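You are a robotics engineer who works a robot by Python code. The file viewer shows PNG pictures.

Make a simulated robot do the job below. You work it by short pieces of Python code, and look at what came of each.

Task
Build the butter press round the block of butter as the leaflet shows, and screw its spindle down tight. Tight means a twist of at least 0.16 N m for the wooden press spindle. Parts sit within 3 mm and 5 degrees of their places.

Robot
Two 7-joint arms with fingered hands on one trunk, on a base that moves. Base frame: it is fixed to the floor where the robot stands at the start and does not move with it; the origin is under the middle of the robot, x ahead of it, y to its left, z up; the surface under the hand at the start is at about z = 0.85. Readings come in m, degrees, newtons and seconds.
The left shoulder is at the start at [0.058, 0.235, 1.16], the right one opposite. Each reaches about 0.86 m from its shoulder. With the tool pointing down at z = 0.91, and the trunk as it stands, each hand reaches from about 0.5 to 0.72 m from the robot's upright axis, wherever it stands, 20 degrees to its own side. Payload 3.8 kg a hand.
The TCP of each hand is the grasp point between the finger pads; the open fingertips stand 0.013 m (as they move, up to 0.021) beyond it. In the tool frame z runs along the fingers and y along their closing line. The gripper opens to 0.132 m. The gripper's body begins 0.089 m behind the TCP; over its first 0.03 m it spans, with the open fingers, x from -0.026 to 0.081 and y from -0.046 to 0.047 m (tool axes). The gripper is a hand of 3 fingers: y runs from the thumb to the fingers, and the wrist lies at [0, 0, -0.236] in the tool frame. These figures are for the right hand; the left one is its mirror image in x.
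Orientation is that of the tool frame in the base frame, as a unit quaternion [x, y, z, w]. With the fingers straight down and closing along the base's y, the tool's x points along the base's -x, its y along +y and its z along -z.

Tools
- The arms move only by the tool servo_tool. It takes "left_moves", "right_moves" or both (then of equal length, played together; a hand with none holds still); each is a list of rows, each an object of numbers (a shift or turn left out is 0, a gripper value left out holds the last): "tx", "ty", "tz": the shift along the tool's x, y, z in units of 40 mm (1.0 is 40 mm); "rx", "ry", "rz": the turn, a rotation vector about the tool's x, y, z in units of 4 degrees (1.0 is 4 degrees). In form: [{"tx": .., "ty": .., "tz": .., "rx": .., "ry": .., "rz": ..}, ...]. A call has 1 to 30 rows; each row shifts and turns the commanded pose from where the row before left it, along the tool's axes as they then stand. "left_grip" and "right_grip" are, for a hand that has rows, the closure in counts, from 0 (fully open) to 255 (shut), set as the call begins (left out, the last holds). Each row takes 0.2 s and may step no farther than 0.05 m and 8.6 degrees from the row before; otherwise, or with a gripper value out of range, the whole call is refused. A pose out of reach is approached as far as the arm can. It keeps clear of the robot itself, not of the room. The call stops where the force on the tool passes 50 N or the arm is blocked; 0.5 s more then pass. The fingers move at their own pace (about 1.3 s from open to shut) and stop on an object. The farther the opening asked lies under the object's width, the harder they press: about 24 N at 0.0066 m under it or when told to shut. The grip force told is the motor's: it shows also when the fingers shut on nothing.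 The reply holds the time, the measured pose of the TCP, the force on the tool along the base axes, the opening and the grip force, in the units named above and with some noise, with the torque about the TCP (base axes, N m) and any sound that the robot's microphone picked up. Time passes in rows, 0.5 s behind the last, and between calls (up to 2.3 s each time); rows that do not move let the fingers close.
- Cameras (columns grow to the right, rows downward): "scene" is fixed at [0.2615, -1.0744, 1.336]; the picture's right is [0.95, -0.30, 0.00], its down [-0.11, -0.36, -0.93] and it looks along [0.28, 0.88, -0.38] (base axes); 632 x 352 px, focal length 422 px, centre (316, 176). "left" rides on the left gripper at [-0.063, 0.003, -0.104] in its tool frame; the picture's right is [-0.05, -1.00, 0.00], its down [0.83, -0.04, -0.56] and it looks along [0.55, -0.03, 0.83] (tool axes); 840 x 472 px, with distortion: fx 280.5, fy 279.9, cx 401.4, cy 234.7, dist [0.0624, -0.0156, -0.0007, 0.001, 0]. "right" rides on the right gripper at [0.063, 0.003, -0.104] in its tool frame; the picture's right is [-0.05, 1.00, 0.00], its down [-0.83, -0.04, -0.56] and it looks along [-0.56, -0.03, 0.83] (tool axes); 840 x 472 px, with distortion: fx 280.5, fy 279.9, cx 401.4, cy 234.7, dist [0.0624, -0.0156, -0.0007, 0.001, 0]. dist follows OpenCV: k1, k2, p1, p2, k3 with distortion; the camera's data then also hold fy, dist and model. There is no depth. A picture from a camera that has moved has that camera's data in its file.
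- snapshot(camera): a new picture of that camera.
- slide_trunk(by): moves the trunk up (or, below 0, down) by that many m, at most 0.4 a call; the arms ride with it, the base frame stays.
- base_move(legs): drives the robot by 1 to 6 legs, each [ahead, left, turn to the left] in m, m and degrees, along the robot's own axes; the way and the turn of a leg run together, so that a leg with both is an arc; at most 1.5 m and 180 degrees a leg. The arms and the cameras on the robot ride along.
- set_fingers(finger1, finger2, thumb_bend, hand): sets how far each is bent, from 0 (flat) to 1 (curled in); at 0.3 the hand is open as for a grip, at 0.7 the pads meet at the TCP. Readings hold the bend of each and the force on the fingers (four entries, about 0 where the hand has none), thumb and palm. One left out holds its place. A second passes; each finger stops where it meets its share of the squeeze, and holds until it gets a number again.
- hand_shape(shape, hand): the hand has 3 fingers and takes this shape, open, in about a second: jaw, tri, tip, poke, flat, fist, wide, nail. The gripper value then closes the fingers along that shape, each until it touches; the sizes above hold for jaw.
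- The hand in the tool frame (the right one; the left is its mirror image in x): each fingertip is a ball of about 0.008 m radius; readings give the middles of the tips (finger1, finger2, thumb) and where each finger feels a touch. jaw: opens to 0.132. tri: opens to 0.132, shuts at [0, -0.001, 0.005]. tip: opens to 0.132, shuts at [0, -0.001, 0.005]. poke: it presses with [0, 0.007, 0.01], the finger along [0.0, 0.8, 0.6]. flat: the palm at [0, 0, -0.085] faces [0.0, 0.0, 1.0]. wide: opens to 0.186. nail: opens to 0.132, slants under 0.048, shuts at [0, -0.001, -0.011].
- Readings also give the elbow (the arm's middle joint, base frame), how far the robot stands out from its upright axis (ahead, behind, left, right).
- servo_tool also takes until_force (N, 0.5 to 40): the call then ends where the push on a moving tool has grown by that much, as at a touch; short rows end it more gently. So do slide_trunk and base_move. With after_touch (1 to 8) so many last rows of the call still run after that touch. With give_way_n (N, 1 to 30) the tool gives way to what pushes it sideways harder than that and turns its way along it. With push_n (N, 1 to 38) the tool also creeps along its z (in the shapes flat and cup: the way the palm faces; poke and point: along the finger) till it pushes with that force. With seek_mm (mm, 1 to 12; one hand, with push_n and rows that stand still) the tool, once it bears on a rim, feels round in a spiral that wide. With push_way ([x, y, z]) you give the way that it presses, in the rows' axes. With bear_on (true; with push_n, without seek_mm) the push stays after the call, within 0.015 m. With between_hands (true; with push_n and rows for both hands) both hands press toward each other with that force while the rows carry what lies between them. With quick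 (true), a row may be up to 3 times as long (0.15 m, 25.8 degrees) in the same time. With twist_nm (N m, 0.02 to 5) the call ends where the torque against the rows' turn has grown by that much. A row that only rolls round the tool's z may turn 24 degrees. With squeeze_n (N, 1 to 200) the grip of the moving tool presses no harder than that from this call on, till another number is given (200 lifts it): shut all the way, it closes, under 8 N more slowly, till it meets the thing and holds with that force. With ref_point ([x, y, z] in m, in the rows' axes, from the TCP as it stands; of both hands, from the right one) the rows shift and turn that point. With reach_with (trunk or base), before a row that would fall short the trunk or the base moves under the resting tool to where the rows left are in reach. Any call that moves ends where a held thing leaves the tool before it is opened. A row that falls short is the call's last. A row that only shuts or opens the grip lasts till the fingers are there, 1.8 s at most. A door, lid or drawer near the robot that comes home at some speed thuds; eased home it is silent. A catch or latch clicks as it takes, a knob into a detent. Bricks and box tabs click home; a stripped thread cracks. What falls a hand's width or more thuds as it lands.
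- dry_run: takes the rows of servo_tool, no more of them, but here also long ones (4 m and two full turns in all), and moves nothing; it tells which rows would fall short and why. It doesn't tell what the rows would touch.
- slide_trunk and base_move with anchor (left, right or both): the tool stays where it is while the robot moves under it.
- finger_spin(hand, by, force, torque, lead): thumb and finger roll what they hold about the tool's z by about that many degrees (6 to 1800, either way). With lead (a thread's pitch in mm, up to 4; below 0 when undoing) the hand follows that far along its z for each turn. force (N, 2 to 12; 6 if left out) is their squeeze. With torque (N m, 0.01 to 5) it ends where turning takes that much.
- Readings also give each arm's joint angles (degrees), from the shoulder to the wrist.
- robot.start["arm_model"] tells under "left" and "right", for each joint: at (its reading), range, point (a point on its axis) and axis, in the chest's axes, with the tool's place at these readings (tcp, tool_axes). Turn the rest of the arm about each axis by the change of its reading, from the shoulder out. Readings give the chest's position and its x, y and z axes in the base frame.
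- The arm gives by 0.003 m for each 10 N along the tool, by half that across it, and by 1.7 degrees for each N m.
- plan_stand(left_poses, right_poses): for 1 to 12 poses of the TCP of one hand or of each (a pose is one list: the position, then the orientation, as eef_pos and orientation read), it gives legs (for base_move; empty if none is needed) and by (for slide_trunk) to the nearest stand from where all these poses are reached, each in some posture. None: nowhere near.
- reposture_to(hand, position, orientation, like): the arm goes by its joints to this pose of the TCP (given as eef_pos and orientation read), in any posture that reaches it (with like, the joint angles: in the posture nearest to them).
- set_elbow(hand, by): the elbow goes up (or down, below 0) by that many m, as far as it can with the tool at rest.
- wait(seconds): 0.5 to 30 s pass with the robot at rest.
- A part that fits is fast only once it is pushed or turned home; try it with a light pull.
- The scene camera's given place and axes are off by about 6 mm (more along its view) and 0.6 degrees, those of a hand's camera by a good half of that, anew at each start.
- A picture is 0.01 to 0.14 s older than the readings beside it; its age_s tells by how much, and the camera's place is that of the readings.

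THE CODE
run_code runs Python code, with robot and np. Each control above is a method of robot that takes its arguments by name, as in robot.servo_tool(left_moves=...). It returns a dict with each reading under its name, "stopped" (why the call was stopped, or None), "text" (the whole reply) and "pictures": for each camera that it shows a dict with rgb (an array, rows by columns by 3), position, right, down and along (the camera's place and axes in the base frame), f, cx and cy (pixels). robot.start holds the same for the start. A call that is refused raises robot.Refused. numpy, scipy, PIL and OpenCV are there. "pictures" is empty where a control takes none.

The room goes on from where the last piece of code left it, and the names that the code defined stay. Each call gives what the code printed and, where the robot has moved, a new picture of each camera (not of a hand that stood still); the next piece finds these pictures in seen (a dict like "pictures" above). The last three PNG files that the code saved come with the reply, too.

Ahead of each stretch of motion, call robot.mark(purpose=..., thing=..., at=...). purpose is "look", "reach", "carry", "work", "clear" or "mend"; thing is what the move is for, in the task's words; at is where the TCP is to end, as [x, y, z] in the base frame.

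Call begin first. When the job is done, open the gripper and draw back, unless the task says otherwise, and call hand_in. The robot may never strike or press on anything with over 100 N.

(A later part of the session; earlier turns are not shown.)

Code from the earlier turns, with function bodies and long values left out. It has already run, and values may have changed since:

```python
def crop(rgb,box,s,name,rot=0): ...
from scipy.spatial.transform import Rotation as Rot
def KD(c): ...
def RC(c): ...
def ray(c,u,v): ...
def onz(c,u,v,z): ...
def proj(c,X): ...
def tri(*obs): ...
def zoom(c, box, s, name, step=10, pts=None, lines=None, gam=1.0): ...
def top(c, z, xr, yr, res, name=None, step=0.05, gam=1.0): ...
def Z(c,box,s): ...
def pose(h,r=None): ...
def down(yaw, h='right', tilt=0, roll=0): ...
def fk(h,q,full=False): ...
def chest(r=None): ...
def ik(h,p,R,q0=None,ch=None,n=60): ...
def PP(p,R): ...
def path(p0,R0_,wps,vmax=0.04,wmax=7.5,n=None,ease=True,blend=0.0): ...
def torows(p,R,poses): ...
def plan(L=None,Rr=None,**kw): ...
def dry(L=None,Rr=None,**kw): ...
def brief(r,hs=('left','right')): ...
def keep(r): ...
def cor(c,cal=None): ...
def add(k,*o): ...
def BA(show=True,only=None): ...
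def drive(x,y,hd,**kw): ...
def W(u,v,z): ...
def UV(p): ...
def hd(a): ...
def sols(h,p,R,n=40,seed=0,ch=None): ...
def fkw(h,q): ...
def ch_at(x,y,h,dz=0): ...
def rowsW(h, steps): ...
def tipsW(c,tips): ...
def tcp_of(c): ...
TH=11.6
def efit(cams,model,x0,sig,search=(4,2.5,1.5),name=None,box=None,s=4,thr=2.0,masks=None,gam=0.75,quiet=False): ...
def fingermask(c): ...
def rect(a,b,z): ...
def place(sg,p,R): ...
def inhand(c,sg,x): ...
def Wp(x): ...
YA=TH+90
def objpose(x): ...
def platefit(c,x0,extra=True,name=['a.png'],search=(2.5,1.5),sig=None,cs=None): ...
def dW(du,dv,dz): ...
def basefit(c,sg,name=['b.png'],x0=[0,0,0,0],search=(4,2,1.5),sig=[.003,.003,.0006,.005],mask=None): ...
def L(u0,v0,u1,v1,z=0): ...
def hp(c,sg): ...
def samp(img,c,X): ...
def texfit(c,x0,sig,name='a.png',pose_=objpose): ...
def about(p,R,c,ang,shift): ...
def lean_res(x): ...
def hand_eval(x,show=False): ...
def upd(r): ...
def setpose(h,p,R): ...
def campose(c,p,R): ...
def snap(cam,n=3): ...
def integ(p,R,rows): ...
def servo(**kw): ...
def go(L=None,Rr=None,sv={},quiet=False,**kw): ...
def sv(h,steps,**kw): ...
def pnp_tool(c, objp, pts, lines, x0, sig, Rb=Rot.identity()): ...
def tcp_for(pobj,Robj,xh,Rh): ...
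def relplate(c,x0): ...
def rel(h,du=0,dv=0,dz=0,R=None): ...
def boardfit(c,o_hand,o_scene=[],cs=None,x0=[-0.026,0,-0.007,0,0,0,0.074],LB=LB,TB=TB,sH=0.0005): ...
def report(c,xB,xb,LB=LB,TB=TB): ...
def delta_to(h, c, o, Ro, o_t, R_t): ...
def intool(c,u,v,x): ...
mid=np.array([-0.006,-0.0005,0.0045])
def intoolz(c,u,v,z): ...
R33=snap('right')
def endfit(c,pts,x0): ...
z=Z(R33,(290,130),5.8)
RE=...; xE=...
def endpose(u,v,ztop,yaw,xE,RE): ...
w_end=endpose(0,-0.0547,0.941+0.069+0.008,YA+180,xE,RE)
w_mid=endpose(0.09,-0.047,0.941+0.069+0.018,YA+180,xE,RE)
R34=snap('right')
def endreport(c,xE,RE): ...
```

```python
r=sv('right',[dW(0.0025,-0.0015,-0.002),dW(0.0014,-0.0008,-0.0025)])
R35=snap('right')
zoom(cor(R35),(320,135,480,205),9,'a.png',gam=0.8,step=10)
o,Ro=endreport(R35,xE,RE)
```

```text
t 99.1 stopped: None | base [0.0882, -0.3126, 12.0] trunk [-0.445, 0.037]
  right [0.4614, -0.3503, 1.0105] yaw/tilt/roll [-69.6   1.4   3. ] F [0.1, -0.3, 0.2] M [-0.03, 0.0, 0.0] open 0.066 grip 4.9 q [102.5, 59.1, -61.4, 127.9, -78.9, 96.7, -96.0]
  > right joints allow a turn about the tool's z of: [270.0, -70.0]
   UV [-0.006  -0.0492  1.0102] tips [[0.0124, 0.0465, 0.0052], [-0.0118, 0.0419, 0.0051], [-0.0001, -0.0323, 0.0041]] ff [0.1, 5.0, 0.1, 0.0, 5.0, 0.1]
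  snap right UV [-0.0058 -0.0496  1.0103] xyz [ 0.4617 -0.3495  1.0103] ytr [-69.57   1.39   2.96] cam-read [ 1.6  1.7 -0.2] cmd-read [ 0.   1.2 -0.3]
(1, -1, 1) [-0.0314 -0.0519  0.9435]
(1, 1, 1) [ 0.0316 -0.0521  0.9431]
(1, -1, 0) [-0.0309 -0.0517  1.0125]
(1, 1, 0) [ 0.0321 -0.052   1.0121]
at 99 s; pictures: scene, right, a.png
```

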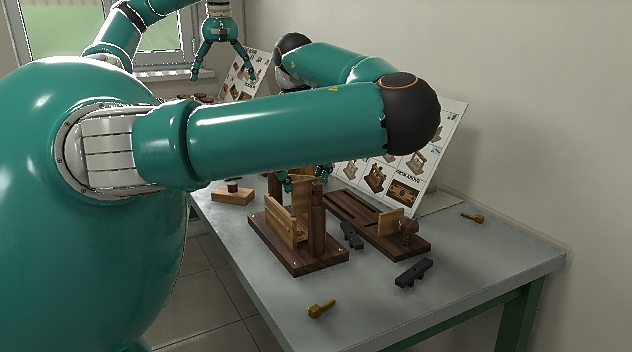

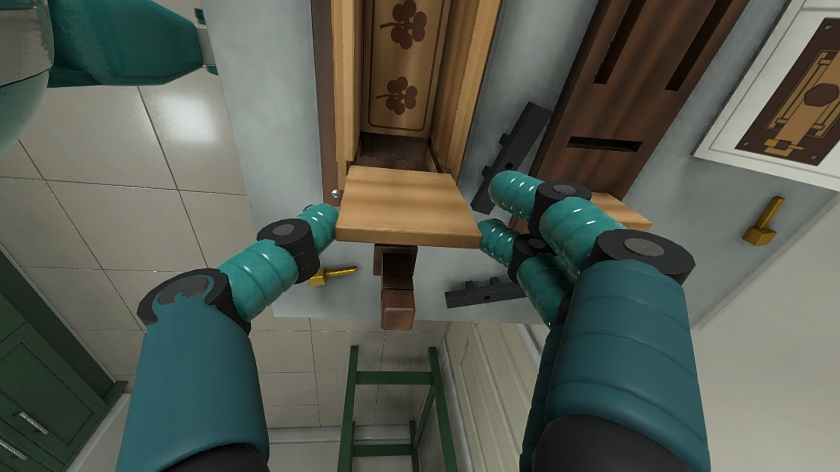

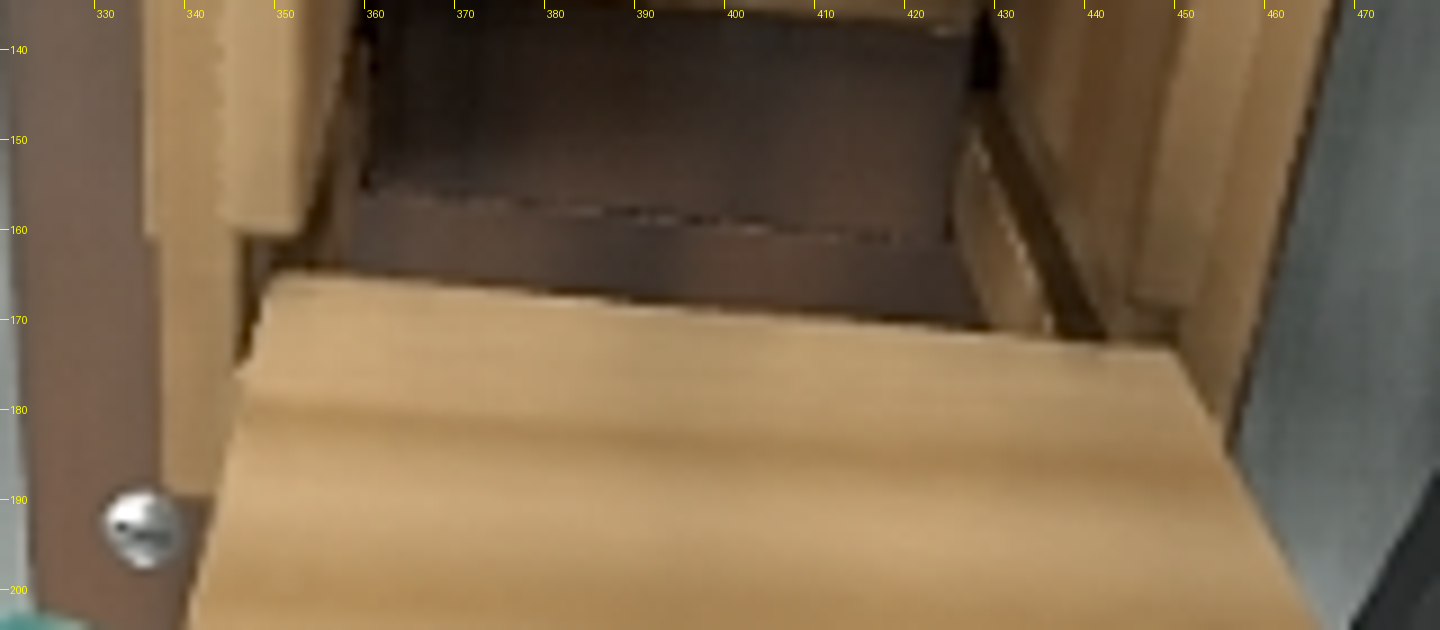

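```python
r=sv('right',[dW(-0.0003,0,-0.002),[0,0,-0.002],[0,0,-0.003]]+[[0,0,-0.005]]*8+[[0,0,-0.003],[0,0,-0.002],[0,0,-0.0015]],until_force=2)
R36=snap('right')
o,Ro=endreport(R36,xE,RE)
```

```text
t 102.1 stopped: None | base [0.0882, -0.3126, 12.0] trunk [-0.445, 0.037]
  right [0.4631, -0.3495, 0.958] yaw/tilt/roll [-69.6   1.4   3. ] F [0.0, 0.7, -1.0] M [0.02, 0.02, 0.03] open 0.066 grip 4.4 q [96.7, 57.7, -65.2, 130.0, -87.1, 93.5, -95.1]
  > right joints allow a turn about the tool's z of: [260.0, -70.0]
   UV [-0.0057 -0.0494  0.9571] tips [[0.0124, 0.0465, 0.0052], [-0.0118, 0.0419, 0.0051], [-0.0001, -0.0323, 0.0041]] ff [0.0, 4.9, 0.0, 0.1, 5.0, 0.1]
  snap right UV [-0.0053 -0.0495  0.9578] xyz [ 0.4621 -0.3492  0.9578] ytr [-69.63   1.4    2.95] cam-read [-2.   0.8  0.7] cmd-read [-1.4  0.3 -0.9]
(1, -1, 1) [-0.0309 -0.0517  0.8909]
(1, 1, 1) [ 0.0321 -0.052   0.8905]
(1, -1, 0) [-0.0305 -0.0515  0.9599]
(1, 1, 0) [ 0.0325 -0.0519  0.9595]
at 102 s; pictures: scene, right
```

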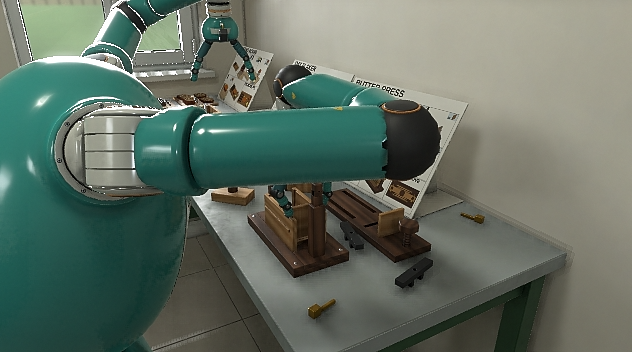

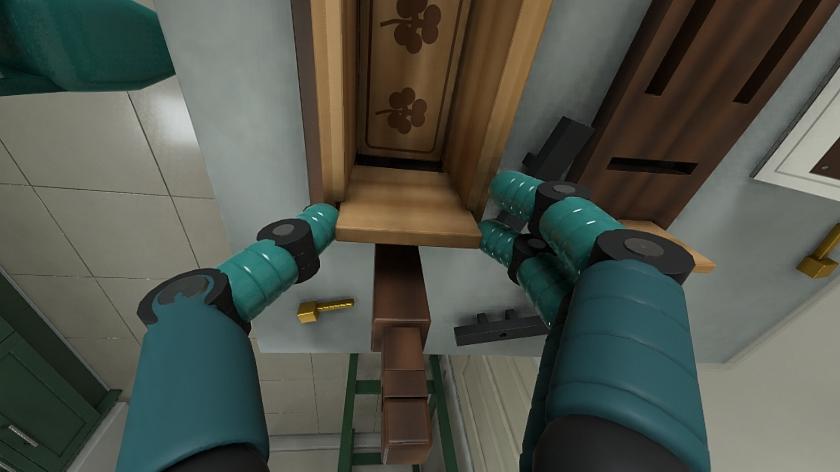

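```python
r=sv('right',[[0,0,-0.0015],[0,0,-0.0012]],until_force=1.5)
robot.mark(purpose='clear',thing='first end board',at=W(0,-0.049,0.985).tolist())
r=upd(robot.set_fingers(finger2=0.47,thumb_bend=0.47,hand='right')); brief(r,['right']); print(r['right_fingertips'])
R37=snap('right')
zoom(cor(R37),(290,110,530,260),5.8,'a.png',gam=0.8,step=10,lines=place(rect(0.0315,0.0036,0),W(0,-0.055,0.941),Rot.from_euler('z',TH,degrees=True)))
```

```text
t 103.5 stopped: stopped in row 2 (right hand): the force on the tool changed by as much as was asked; the commanded pose now lies on the row's line, as far along as the tool got | base [0.0882, -0.3126, 12.0] trunk [-0.444, 0.037]
  right [0.4615, -0.3487, 0.9564] yaw/tilt/roll [-69.4   1.4   3. ] F [-0.7, 0.3, 1.0] M [-0.03, 0.02, 0.0] open 0.0657 grip 5.6 q [96.4, 57.6, -65.4, 129.9, -87.5, 93.4, -95.1]
  > right joints allow a turn about the tool's z of: [260.0, -70.0]
  > stopped in row 2 (right hand): the force on the tool changed by as much as was asked; the commanded pose now lies on the row's line, as far along as the tool got
   UV [-0.0058 -0.0488  0.9564] tips [[0.0124, 0.0465, 0.0052], [-0.0118, 0.0419, 0.0051], [-0.0001, -0.0323, 0.0041]] ff [0.1, 5.2, 0.0, 0.0, 6.1, 0.0]
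t 104.6 stopped: None | base [0.0882, -0.3126, 12.0] trunk [-0.444, 0.037]
  right [0.4617, -0.3497, 0.9555] yaw/tilt/roll [-69.6   1.3   2.9] F [-0.3, 0.8, -0.5] M [0.01, -0.01, 0.01] open 0.0812 grip 0.0 q [96.3, 57.5, -65.4, 130.0, -87.7, 93.3, -95.0]
[[0.0124, 0.0465, 0.0052], [-0.0115, 0.0463, 0.0069], [-0.0004, -0.0487, 0.0042]]
  snap right UV [-0.0059 -0.0492  0.9553] xyz [ 0.4615 -0.3491  0.9553] ytr [-69.56   1.42   2.92] cam-read [-0.6  1.7 -0.7] cmd-read
at 105 s; pictures: scene, right, a.png
```

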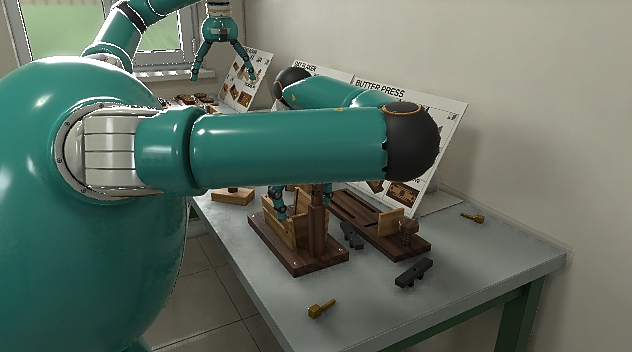

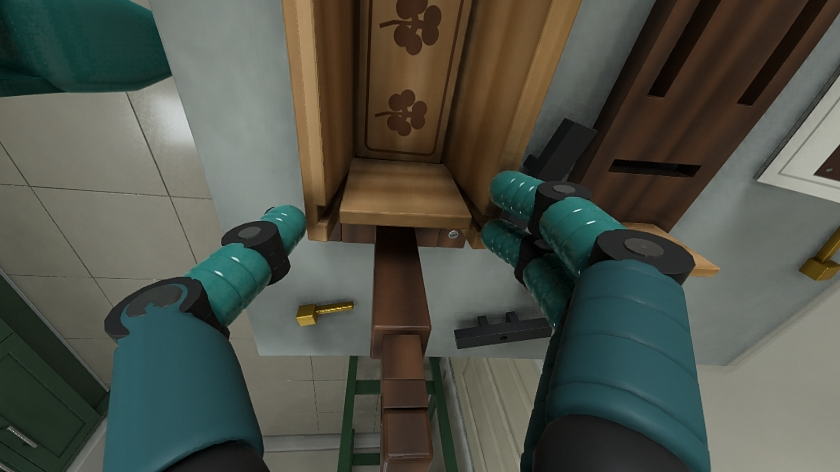

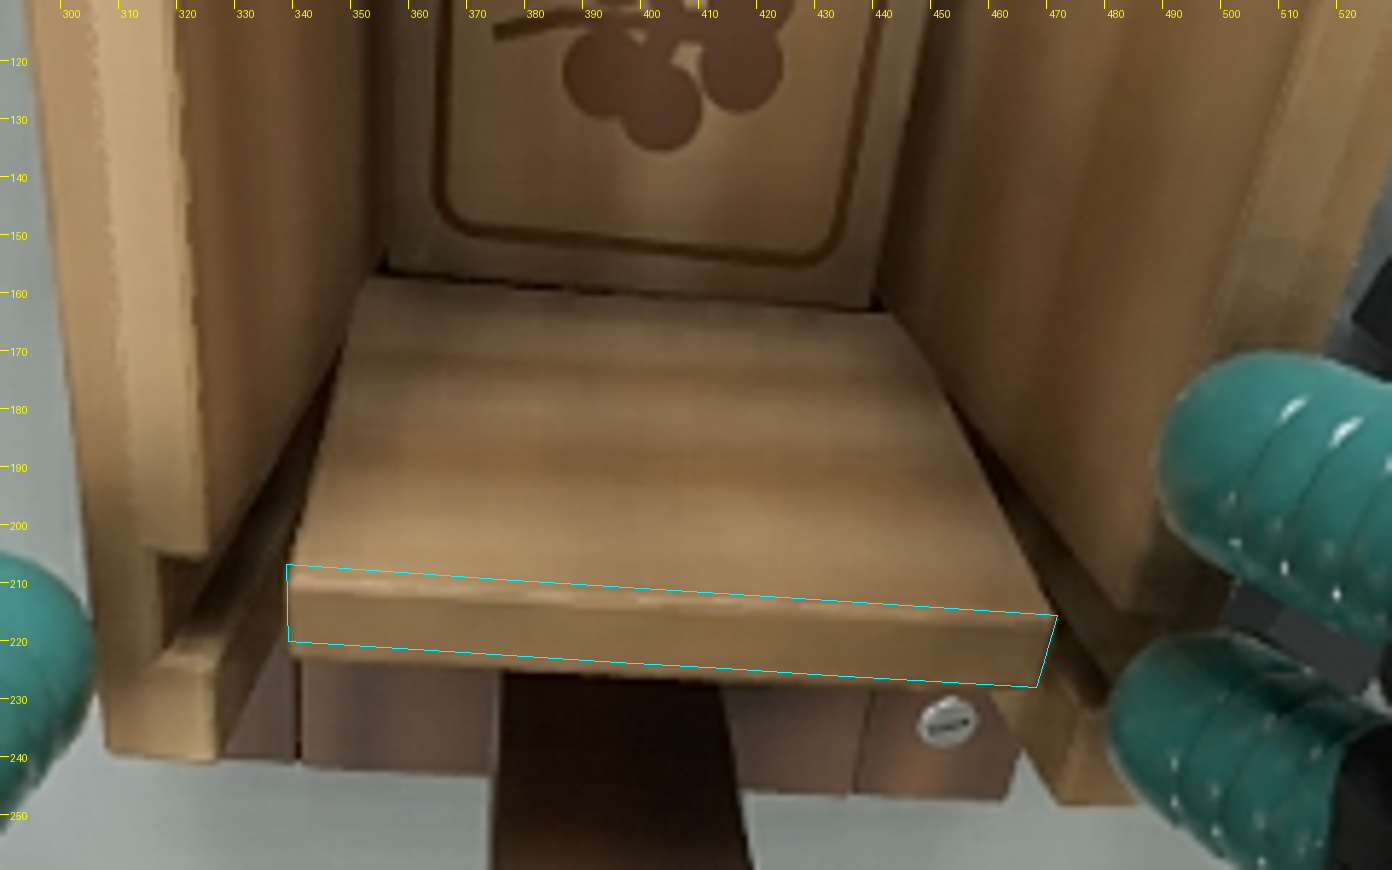

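```python
robot.mark(purpose='mend',thing='long sides',at=W(0,-0.045,0.94).tolist())
r=sv('right',[[0,0,0.003],[0,0,0.003],[0,0,0]])
R38=snap('right')
```

```text
t 105.4 stopped: None | base [0.0882, -0.3126, 12.0] trunk [-0.444, 0.037]
  right [0.4613, -0.3496, 0.9619] yaw/tilt/roll [-69.6   1.3   2.9] F [0.4, 0.7, 0.3] M [-0.03, 0.01, 0.03] open 0.0795 grip 0.0 q [97.0, 57.7, -64.8, 129.9, -86.7, 93.8, -95.0]
  > right joints allow a turn about the tool's z of: [260.0, -70.0]
   UV [-0.006  -0.0494  0.9615] tips [[0.0124, 0.0465, 0.0052], [-0.0115, 0.0463, 0.0069], [-0.0002, -0.0469, 0.0042]] ff [0.0, 0.0, 0.0, 0.0, 0.0, 0.1]
  snap right UV [-0.006  -0.0493  0.9616] xyz [ 0.4614 -0.3492  0.9616] ytr [-69.52   1.4    2.98] cam-read [ 0.2  1.3 -0.7] cmd-read [ 0.1  0.3 -0.4]
at 105 s; pictures: scene, right
```

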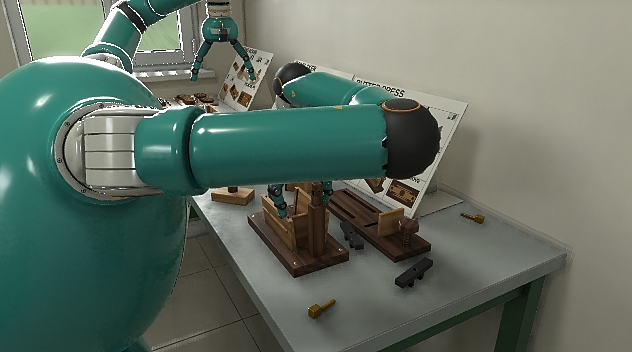

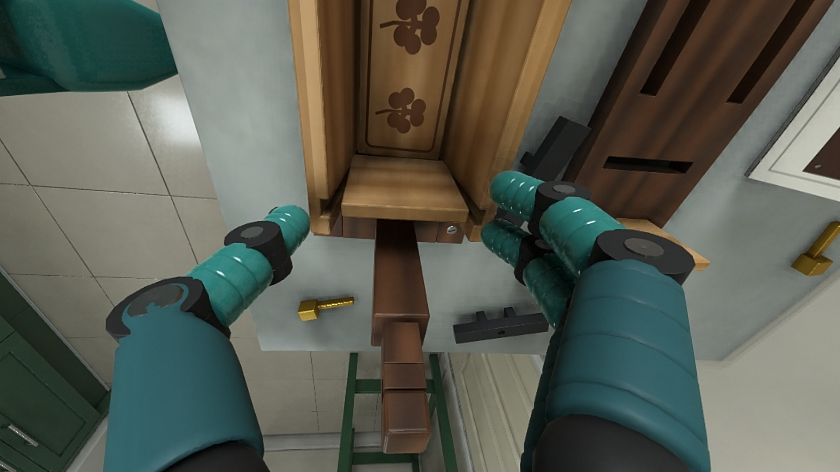

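```python
r=go(Rr=[(W(-0.001,-0.04,0.964),down(YA+182)),(W(0,-0.035,0.964),down(YA+180))],n=4,sv=dict(right_grip=35,squeeze_n=6)); print(r['right_fingertips'])
r=sv('right',[[0,0,-0.008]]*3,until_force=2)
print(r['right_fingertips'])
R39=snap('right',1)
```

```text
t 106.7 stopped: None | base [0.0882, -0.3126, 11.9] trunk [-0.444, 0.037]
  right [0.4642, -0.3344, 0.9646] yaw/tilt/roll [-78.2  -0.1   0.3] F [0.2, -1.3, -0.2] M [0.03, -0.04, 0.02] open 0.1136 grip 0.0 q [97.3, 55.4, -64.6, 125.5, -84.2, 93.6, -88.3]
  > right joints allow a turn about the tool's z of: [260.0, -80.0]
[[0.0114, 0.0651, 0.0053], [-0.0119, 0.0643, 0.0063], [0.0, -0.0662, 0.0043]]
t 108.0 stopped: None | base [0.0882, -0.3126, 12.0] trunk [-0.444, 0.037]
  right [0.4635, -0.334, 0.9391] yaw/tilt/roll [-78.2  -0.1   0.1] F [0.1, -0.8, -0.9] M [-0.02, -0.02, 0.0] open 0.1136 grip 0.1 q [94.8, 54.7, -66.4, 126.0, -87.7, 92.1, -88.0]
  > right joints allow a turn about the tool's z of: [260.0, -80.0]
   UV [-0.0003 -0.035   0.9399] tips [[0.0114, 0.0651, 0.0053], [-0.0119, 0.0643, 0.0063], [0.0, -0.0662, 0.0043]] ff [0.0, 0.0, 0.0, 0.0, 0.1, 0.0]
[[0.0114, 0.0651, 0.0053], [-0.0119, 0.0643, 0.0063], [0.0, -0.0662, 0.0043]]
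  snap right UV [-0.0008 -0.035   0.9394] xyz [ 0.4637 -0.3341  0.9394] ytr [-78.27  -0.16   0.09] cam-read [-0.3 -0.4  0.1] cmd-read [ 0.6 -0.1  0.8]
at 108 s; pictures: scene, right
```

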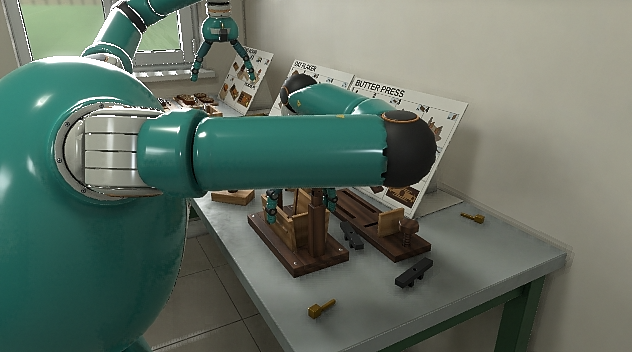

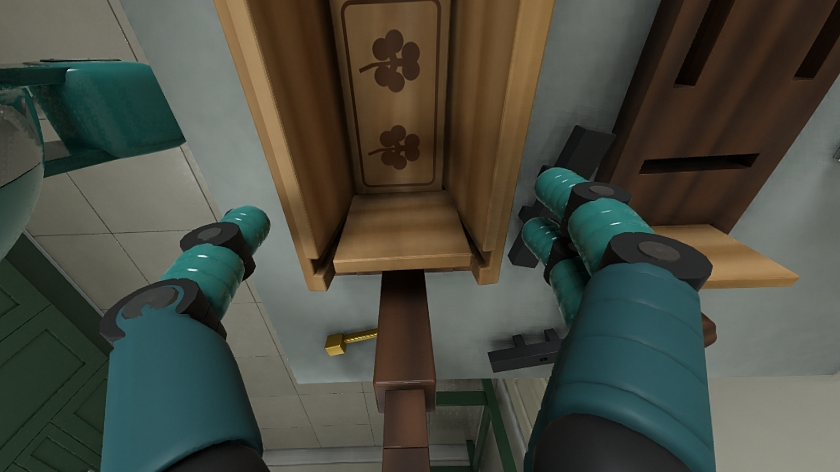

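```python
r=sv('right',[[0,0,0]]*4,grip=109,squeeze_n=5)
R40=snap('right')
def boxlines(ztop=0.941): 
    Rz=Rot.from_euler('z',TH,degrees=True)
    return place(rect(0.0047,0.0697,0),W(-0.0333,0,ztop),Rz)+place(rect(0.0047,0.0697,0),W(0.0333,0,ztop),Rz)+place(rect(0.0315,0.0036,0),W(0,-0.055,ztop),Rz)
zoom(cor(R40),(220,0,570,320),3.5,'a.png',gam=0.8,step=20,lines=boxlines())
```

```text
t 109.9 stopped: None | base [0.0882, -0.3126, 12.0] trunk [-0.444, 0.037]
  right [0.4635, -0.334, 0.9391] yaw/tilt/roll [-78.2  -0.1   0.2] F [0.3, -0.1, 0.2] M [0.04, -0.02, 0.02] open 0.0762 grip 0.0 q [94.8, 54.8, -66.4, 126.0, -87.8, 92.0, -88.0]
  > right joints allow a turn about the tool's z of: [260.0, -80.0]
   UV [-0.0005 -0.035   0.9396] tips [[0.0119, 0.0453, 0.0053], [-0.0128, 0.0453, 0.0046], [0.0011, -0.0472, 0.0041]] ff [0.1, 0.1, 0.0, 0.0, 0.0, 0.1]
  snap right UV [-0.0008 -0.035   0.9393] xyz [ 0.4636 -0.3341  0.9393] ytr [-78.26  -0.2    0.15] cam-read [-0.2 -0.4  0.1] cmd-read [ 0.4 -0.1  0.5]
at 110 s; pictures: scene, right, a.png
```

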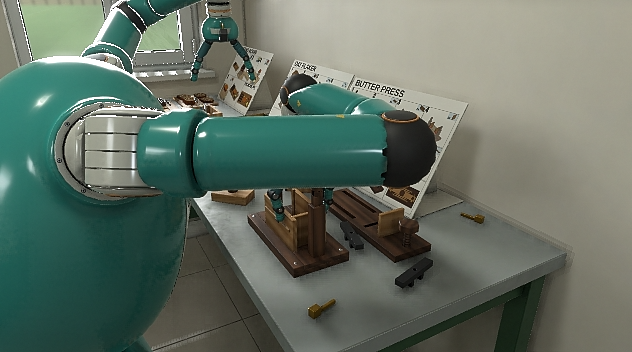

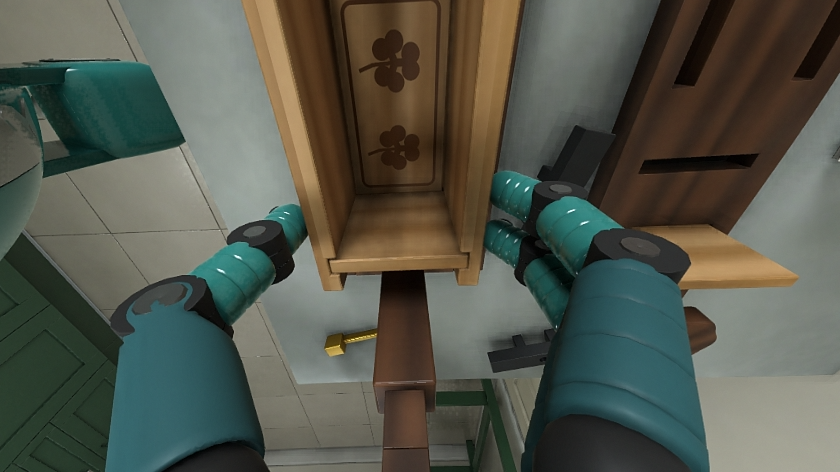

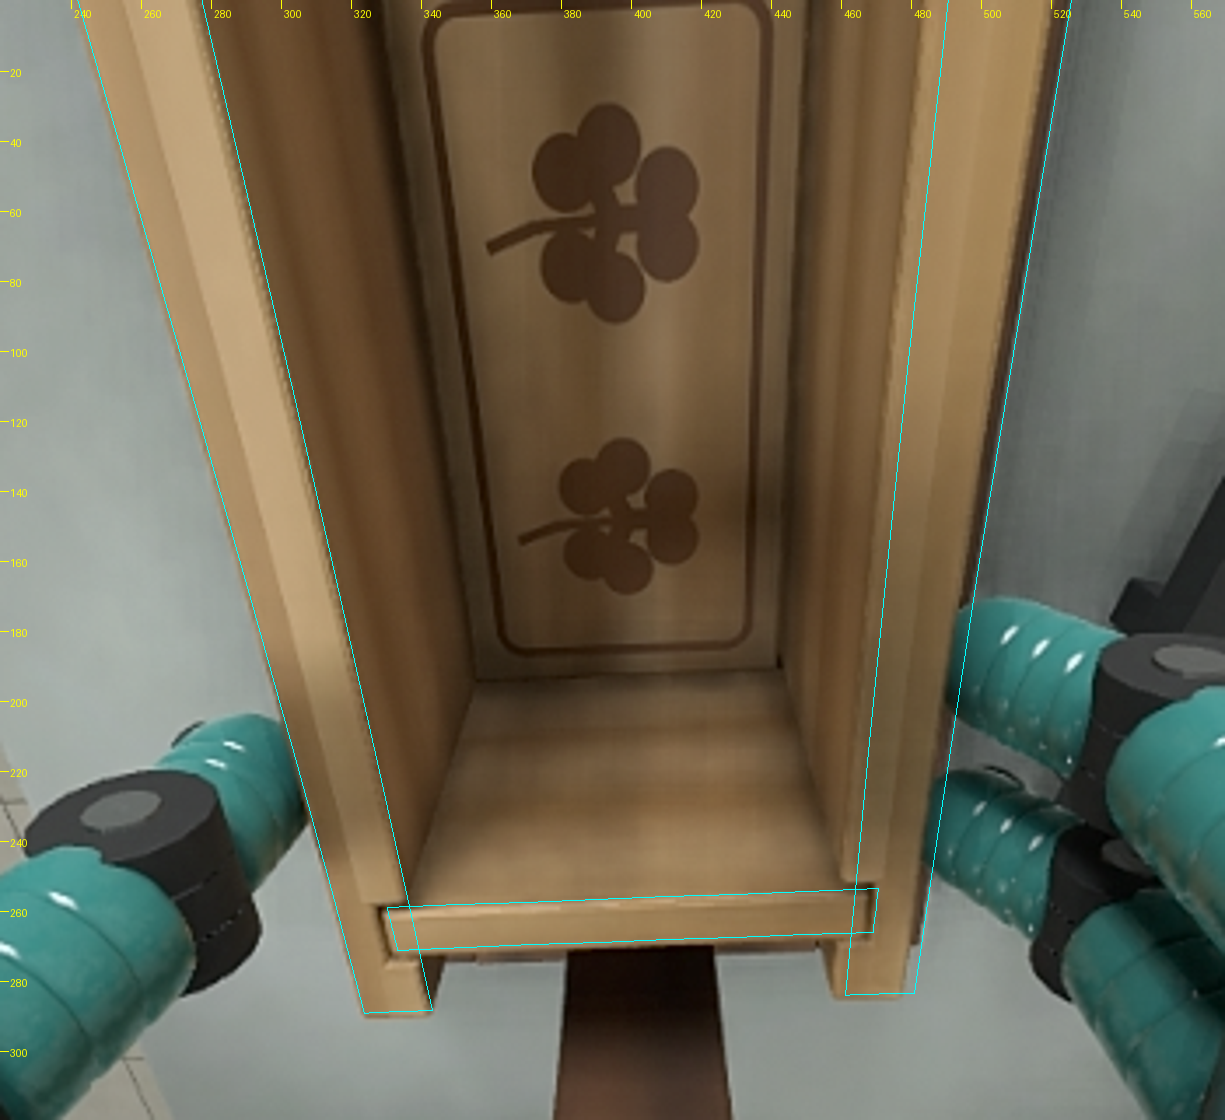

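```python
robot.mark(purpose='clear',thing='long sides',at=W(0,-0.035,0.975).tolist())
r=sv('right',[[0,0,0]],grip=88,squeeze_n=8)
robot.mark(purpose='reach',thing='second end board',at=W(0.1845,-0.102,0.917).tolist())
Rg=down(YA+8.6); pg=W(0.1845,-0.0958,0.9124)-Rg.apply(mid+[0,0.0015,0])
wp=[(W(0,-0.033,0.975),down(YA+180)),(W(0.07,-0.035,1.0),down(YA+150)),(W(0.15,-0.07,0.99),down(YA+60)),(pg+[0,0,0.03],Rg)]
dry(Rr=wp,blend=1,vmax=0.03,wmax=8.2)
r=go(Rr=wp,blend=1,vmax=0.03,wmax=8.2)
R41=snap('right')
zoom(cor(R41),(290,130,530,280),5.8,'a.png',gam=0.8,step=10)
```

```text
t 110.7 stopped: None | base [0.0882, -0.3126, 12.0] trunk [-0.444, 0.037]
  right [0.4635, -0.3339, 0.9391] yaw/tilt/roll [-78.2  -0.1   0.2] F [0.0, -1.3, 0.5] M [-0.01, -0.02, 0.04] open 0.0836 grip 0.0 q [94.8, 54.7, -66.4, 126.0, -87.8, 92.0, -88.0]
  > right joints allow a turn about the tool's z of: [260.0, -80.0]
   UV [-0.0006 -0.0349  0.9395] tips [[0.0134, 0.0511, 0.005], [-0.013, 0.052, 0.0051], [0.0, -0.0524, 0.0038]] ff [0.1, 0.0, 0.1, 0.1, 0.0, 0.1]
rows {'right_moves': 24} every row is in reach
right fingertips at the last pose, as now bent (base frame): [[0.618, -0.391, 0.943], [0.609, -0.369, 0.943], [0.71, -0.344, 0.944]]
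right my ik [ 99.7  53.9 -72.8  85.4 -85.9  90.   44.9] 0.0001
t 115.9 stopped: None | base [0.0882, -0.3126, 12.0] trunk [-0.444, 0.037]
  right [0.6632, -0.3621, 0.9471] yaw/tilt/roll [110.   -0.1   0.1] F [-0.3, 0.0, -1.0] M [-0.05, 0.0, -0.02] open 0.0836 grip 0.1 q [100.1, 53.9, -73.6, 84.7, -85.6, 89.6, 44.4]
  > right joints allow a turn about the tool's z of: [130.0, -210.0]
  snap right UV [ 0.1884 -0.1024  0.9469] xyz [ 0.6626 -0.3621  0.9469] ytr [110.    -0.11   0.04] cam-read [ 0.7 -0.6 -0.8] cmd-read [-2.   0.3 -0.1]
at 116 s; pictures: scene, right, a.png
```

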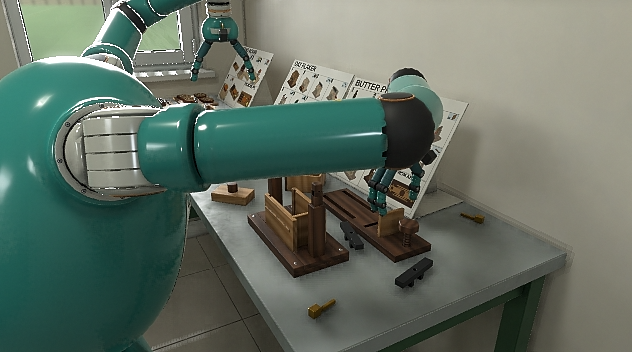

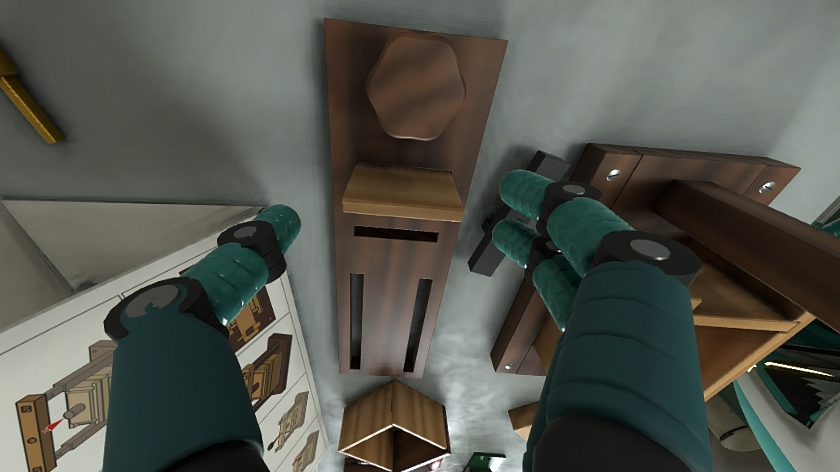

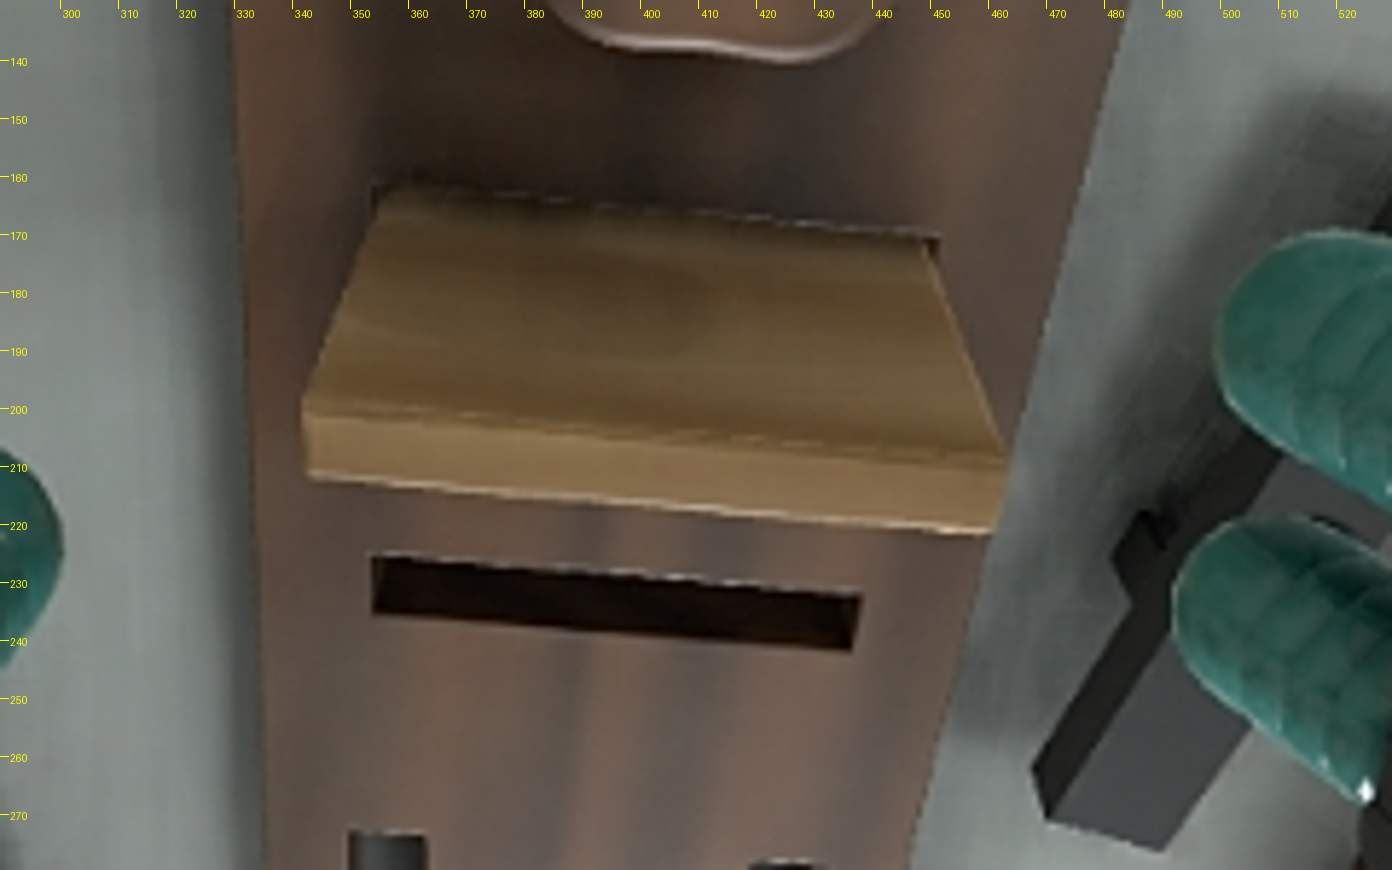

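```python
def topintool(c,pts,z):
    p,R=c['tcp']; P=np.array([R.inv().apply(onz(cor(c),*uv[-2:],z)-p) for uv in pts]); return P
z=Z(R41,(290,130),5.8); P=topintool(R41,[z(301,403),z(305,476),z(1007,458),z(994,536)],0.9194); print(P,P.mean(0))
p,R=pose('right'); d=R.apply(P.mean(0)-[-0.0062,0.003,-0.0017])
r=go(Rr=[(p+d*[1,1,0.4],R),(p+d,R)],vmax=0.012)
R42=snap('right')
zoom(cor(R42),(270,120,550,290),5,'a.png',gam=0.8,step=10)
```

```text
[[-0.001  -0.0283  0.0275]
 [-0.0082 -0.0291  0.0275]
 [-0.0095  0.0339  0.0275]
 [-0.0176  0.0333  0.0275]] [-0.0091  0.0025  0.0275]
t 117.1 stopped: None | base [0.0882, -0.3126, 12.0] trunk [-0.444, 0.037]
  right [0.6608, -0.3593, 0.9196] yaw/tilt/roll [110.1  -0.1   0.1] F [0.0, 0.3, -0.5] M [0.0, 0.03, 0.03] open 0.0836 grip 0.1 q [97.9, 52.8, -74.5, 84.9, -87.5, 87.1, 45.0]
  > right joints allow a turn about the tool's z of: [130.0, -210.0]
  snap right UV [ 0.1874 -0.0991  0.9187] xyz [ 0.6609 -0.3591  0.9187] ytr [110.14  -0.11   0.04] cam-read [ 0.4  0.5 -1.8] cmd-read [-0.   0.2 -1.3]
at 117 s; pictures: scene, right, a.png
```

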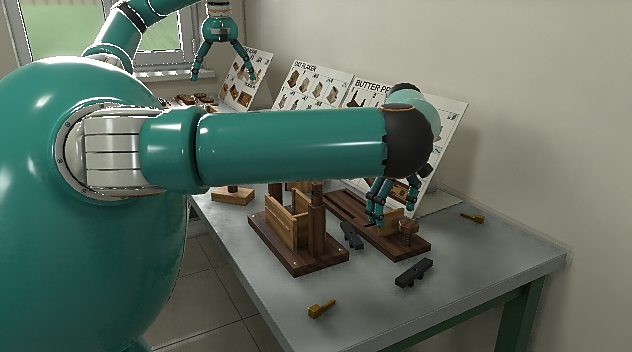

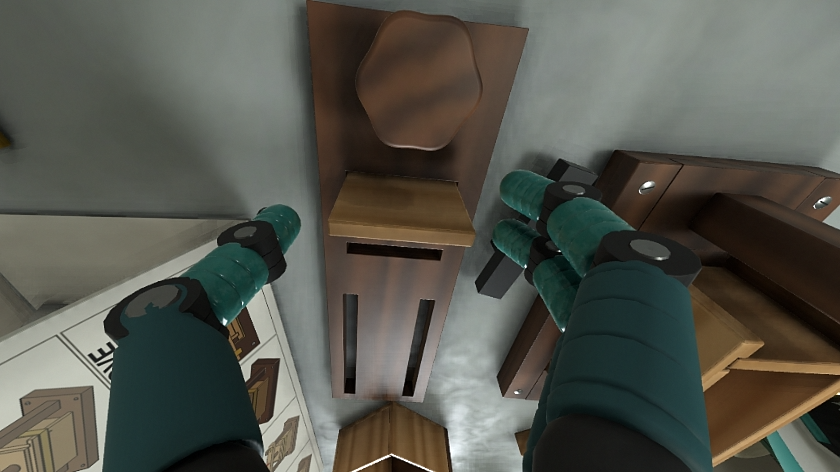

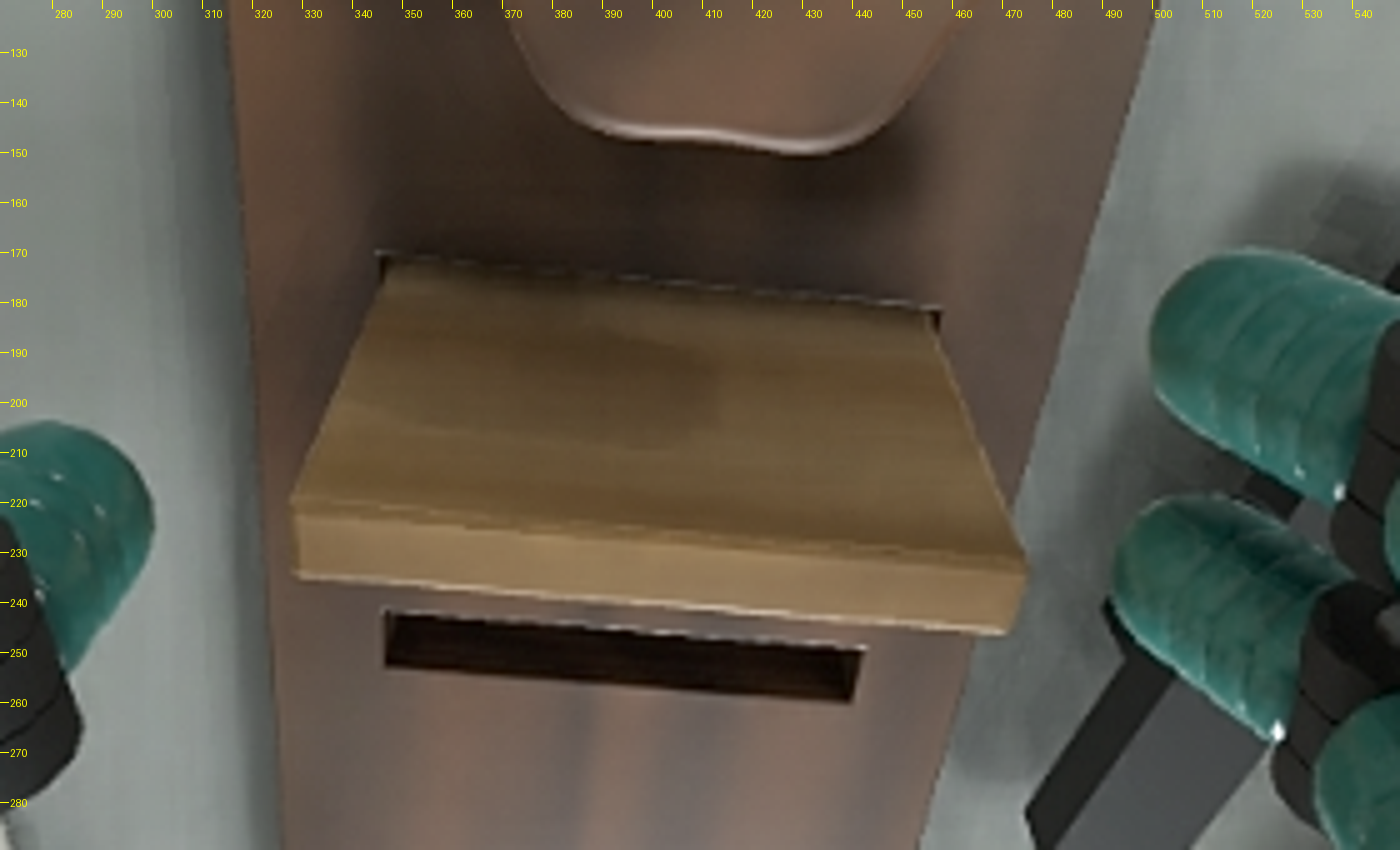

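```python
z=Z(R42,(270,120),5); P=topintool(R42,[z(291,504),z(298,579),z(1029,562),z(1008,635)],0.9194); print(P,P.mean(0))
p,R=pose('right'); d=R.apply(P.mean(0)-[-0.0060,0.003,-0.0017])
r=sv('right',[d])
r=upd(robot.set_fingers(finger2=0.56,thumb_bend=0.56,hand='right')); brief(r,['right']); print(r['right_fingertips'],r['right_bend'],r['right_finger forces'],r.get('right_touch'))
```

```text
[[ 0.0031 -0.0283 -0.0007]
 [-0.0043 -0.0292 -0.0007]
 [-0.0057  0.0336 -0.0007]
 [-0.0134  0.0325 -0.0007]] [-0.0051  0.0022 -0.0007]
t 117.6 stopped: None | base [0.0882, -0.3126, 12.0] trunk [-0.444, 0.037]
  right [0.661, -0.3593, 0.917] yaw/tilt/roll [110.1  -0.1   0.1] F [-0.7, 0.0, -0.2] M [0.03, -0.03, 0.01] open 0.0836 grip 0.0 q [97.7, 52.9, -74.6, 84.8, -87.6, 87.0, 44.7]
  > right joints allow a turn about the tool's z of: [130.0, -210.0]
   UV [ 0.188  -0.0997  0.9172] tips [[0.0134, 0.0511, 0.005], [-0.013, 0.052, 0.0051], [0.0, -0.0524, 0.0038]] ff [0.1, 0.0, 0.0, 0.0, 0.1, 0.0]
t 118.9 stopped: None | base [0.0882, -0.3126, 12.0] trunk [-0.444, 0.037]
  right [0.6614, -0.3592, 0.9174] yaw/tilt/roll [110.1  -0.    0. ] F [0.5, -0.2, 1.1] M [0.0, 0.04, -0.04] open 0.071 grip 4.8 q [97.7, 52.9, -74.5, 84.8, -87.6, 87.0, 44.7]
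[[0.0134, 0.0511, 0.005], [-0.0124, 0.0413, 0.0059], [-0.0002, -0.0338, 0.0044]] [0.44, 0.5, 0.56] [0.0, 4.6, 0.0, 0.0, 5.9, 0.1] [None, [-0.0105, 0.0349, 0.0064], [-0.0011, -0.0266, 0.0057]]
at 119 s; pictures: scene, right
```

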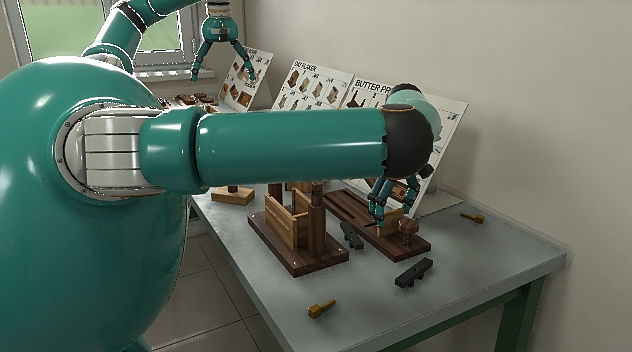

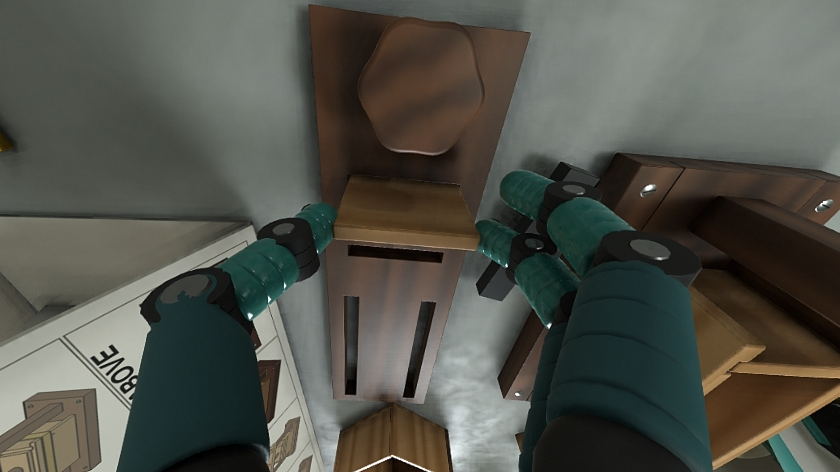

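```python
robot.mark(purpose='carry',thing='second end board',at=W(0.005,0.049,0.959).tolist())
p,R=pose('right'); u0,v0,z0=UV(p)
wp=[(W(u0-0.0005,v0,z0+0.02),R),(W(0.18,-0.085,0.975),R),(W(0.11,0.025,1.028),R),(W(0.05,0.048,1.028),R),(W(0.006,0.0485,1.018),down(YA+8.6,tilt=1,roll=1.5))]
r=go(Rr=wp,blend=1,vmax=0.028)
R43=snap('right')
zoom(cor(R43),(310,120,500,260),7,'a.png',gam=0.75,step=10)
```

```text
t 121.9 stopped: None | base [0.0882, -0.3126, 12.0] trunk [-0.444, 0.037]
  right [0.4519, -0.2525, 1.0176] yaw/tilt/roll [110.6   1.1   1.3] F [0.0, 0.4, -0.6] M [-0.01, -0.02, 0.0] open 0.0694 grip 4.9 q [110.9, 43.9, -68.6, 112.6, -75.5, 92.3, 85.1]
  > right joints allow a turn about the tool's z of: [90.0, -260.0]
  snap right UV [0.0049 0.0476 1.0173] xyz [ 0.4526 -0.252   1.0173] ytr [110.61   1.17   1.28] cam-read [ 1.3  0.2 -2.1] cmd-read [1.1 1.1 0.3]
at 122 s; pictures: scene, right, a.png
```

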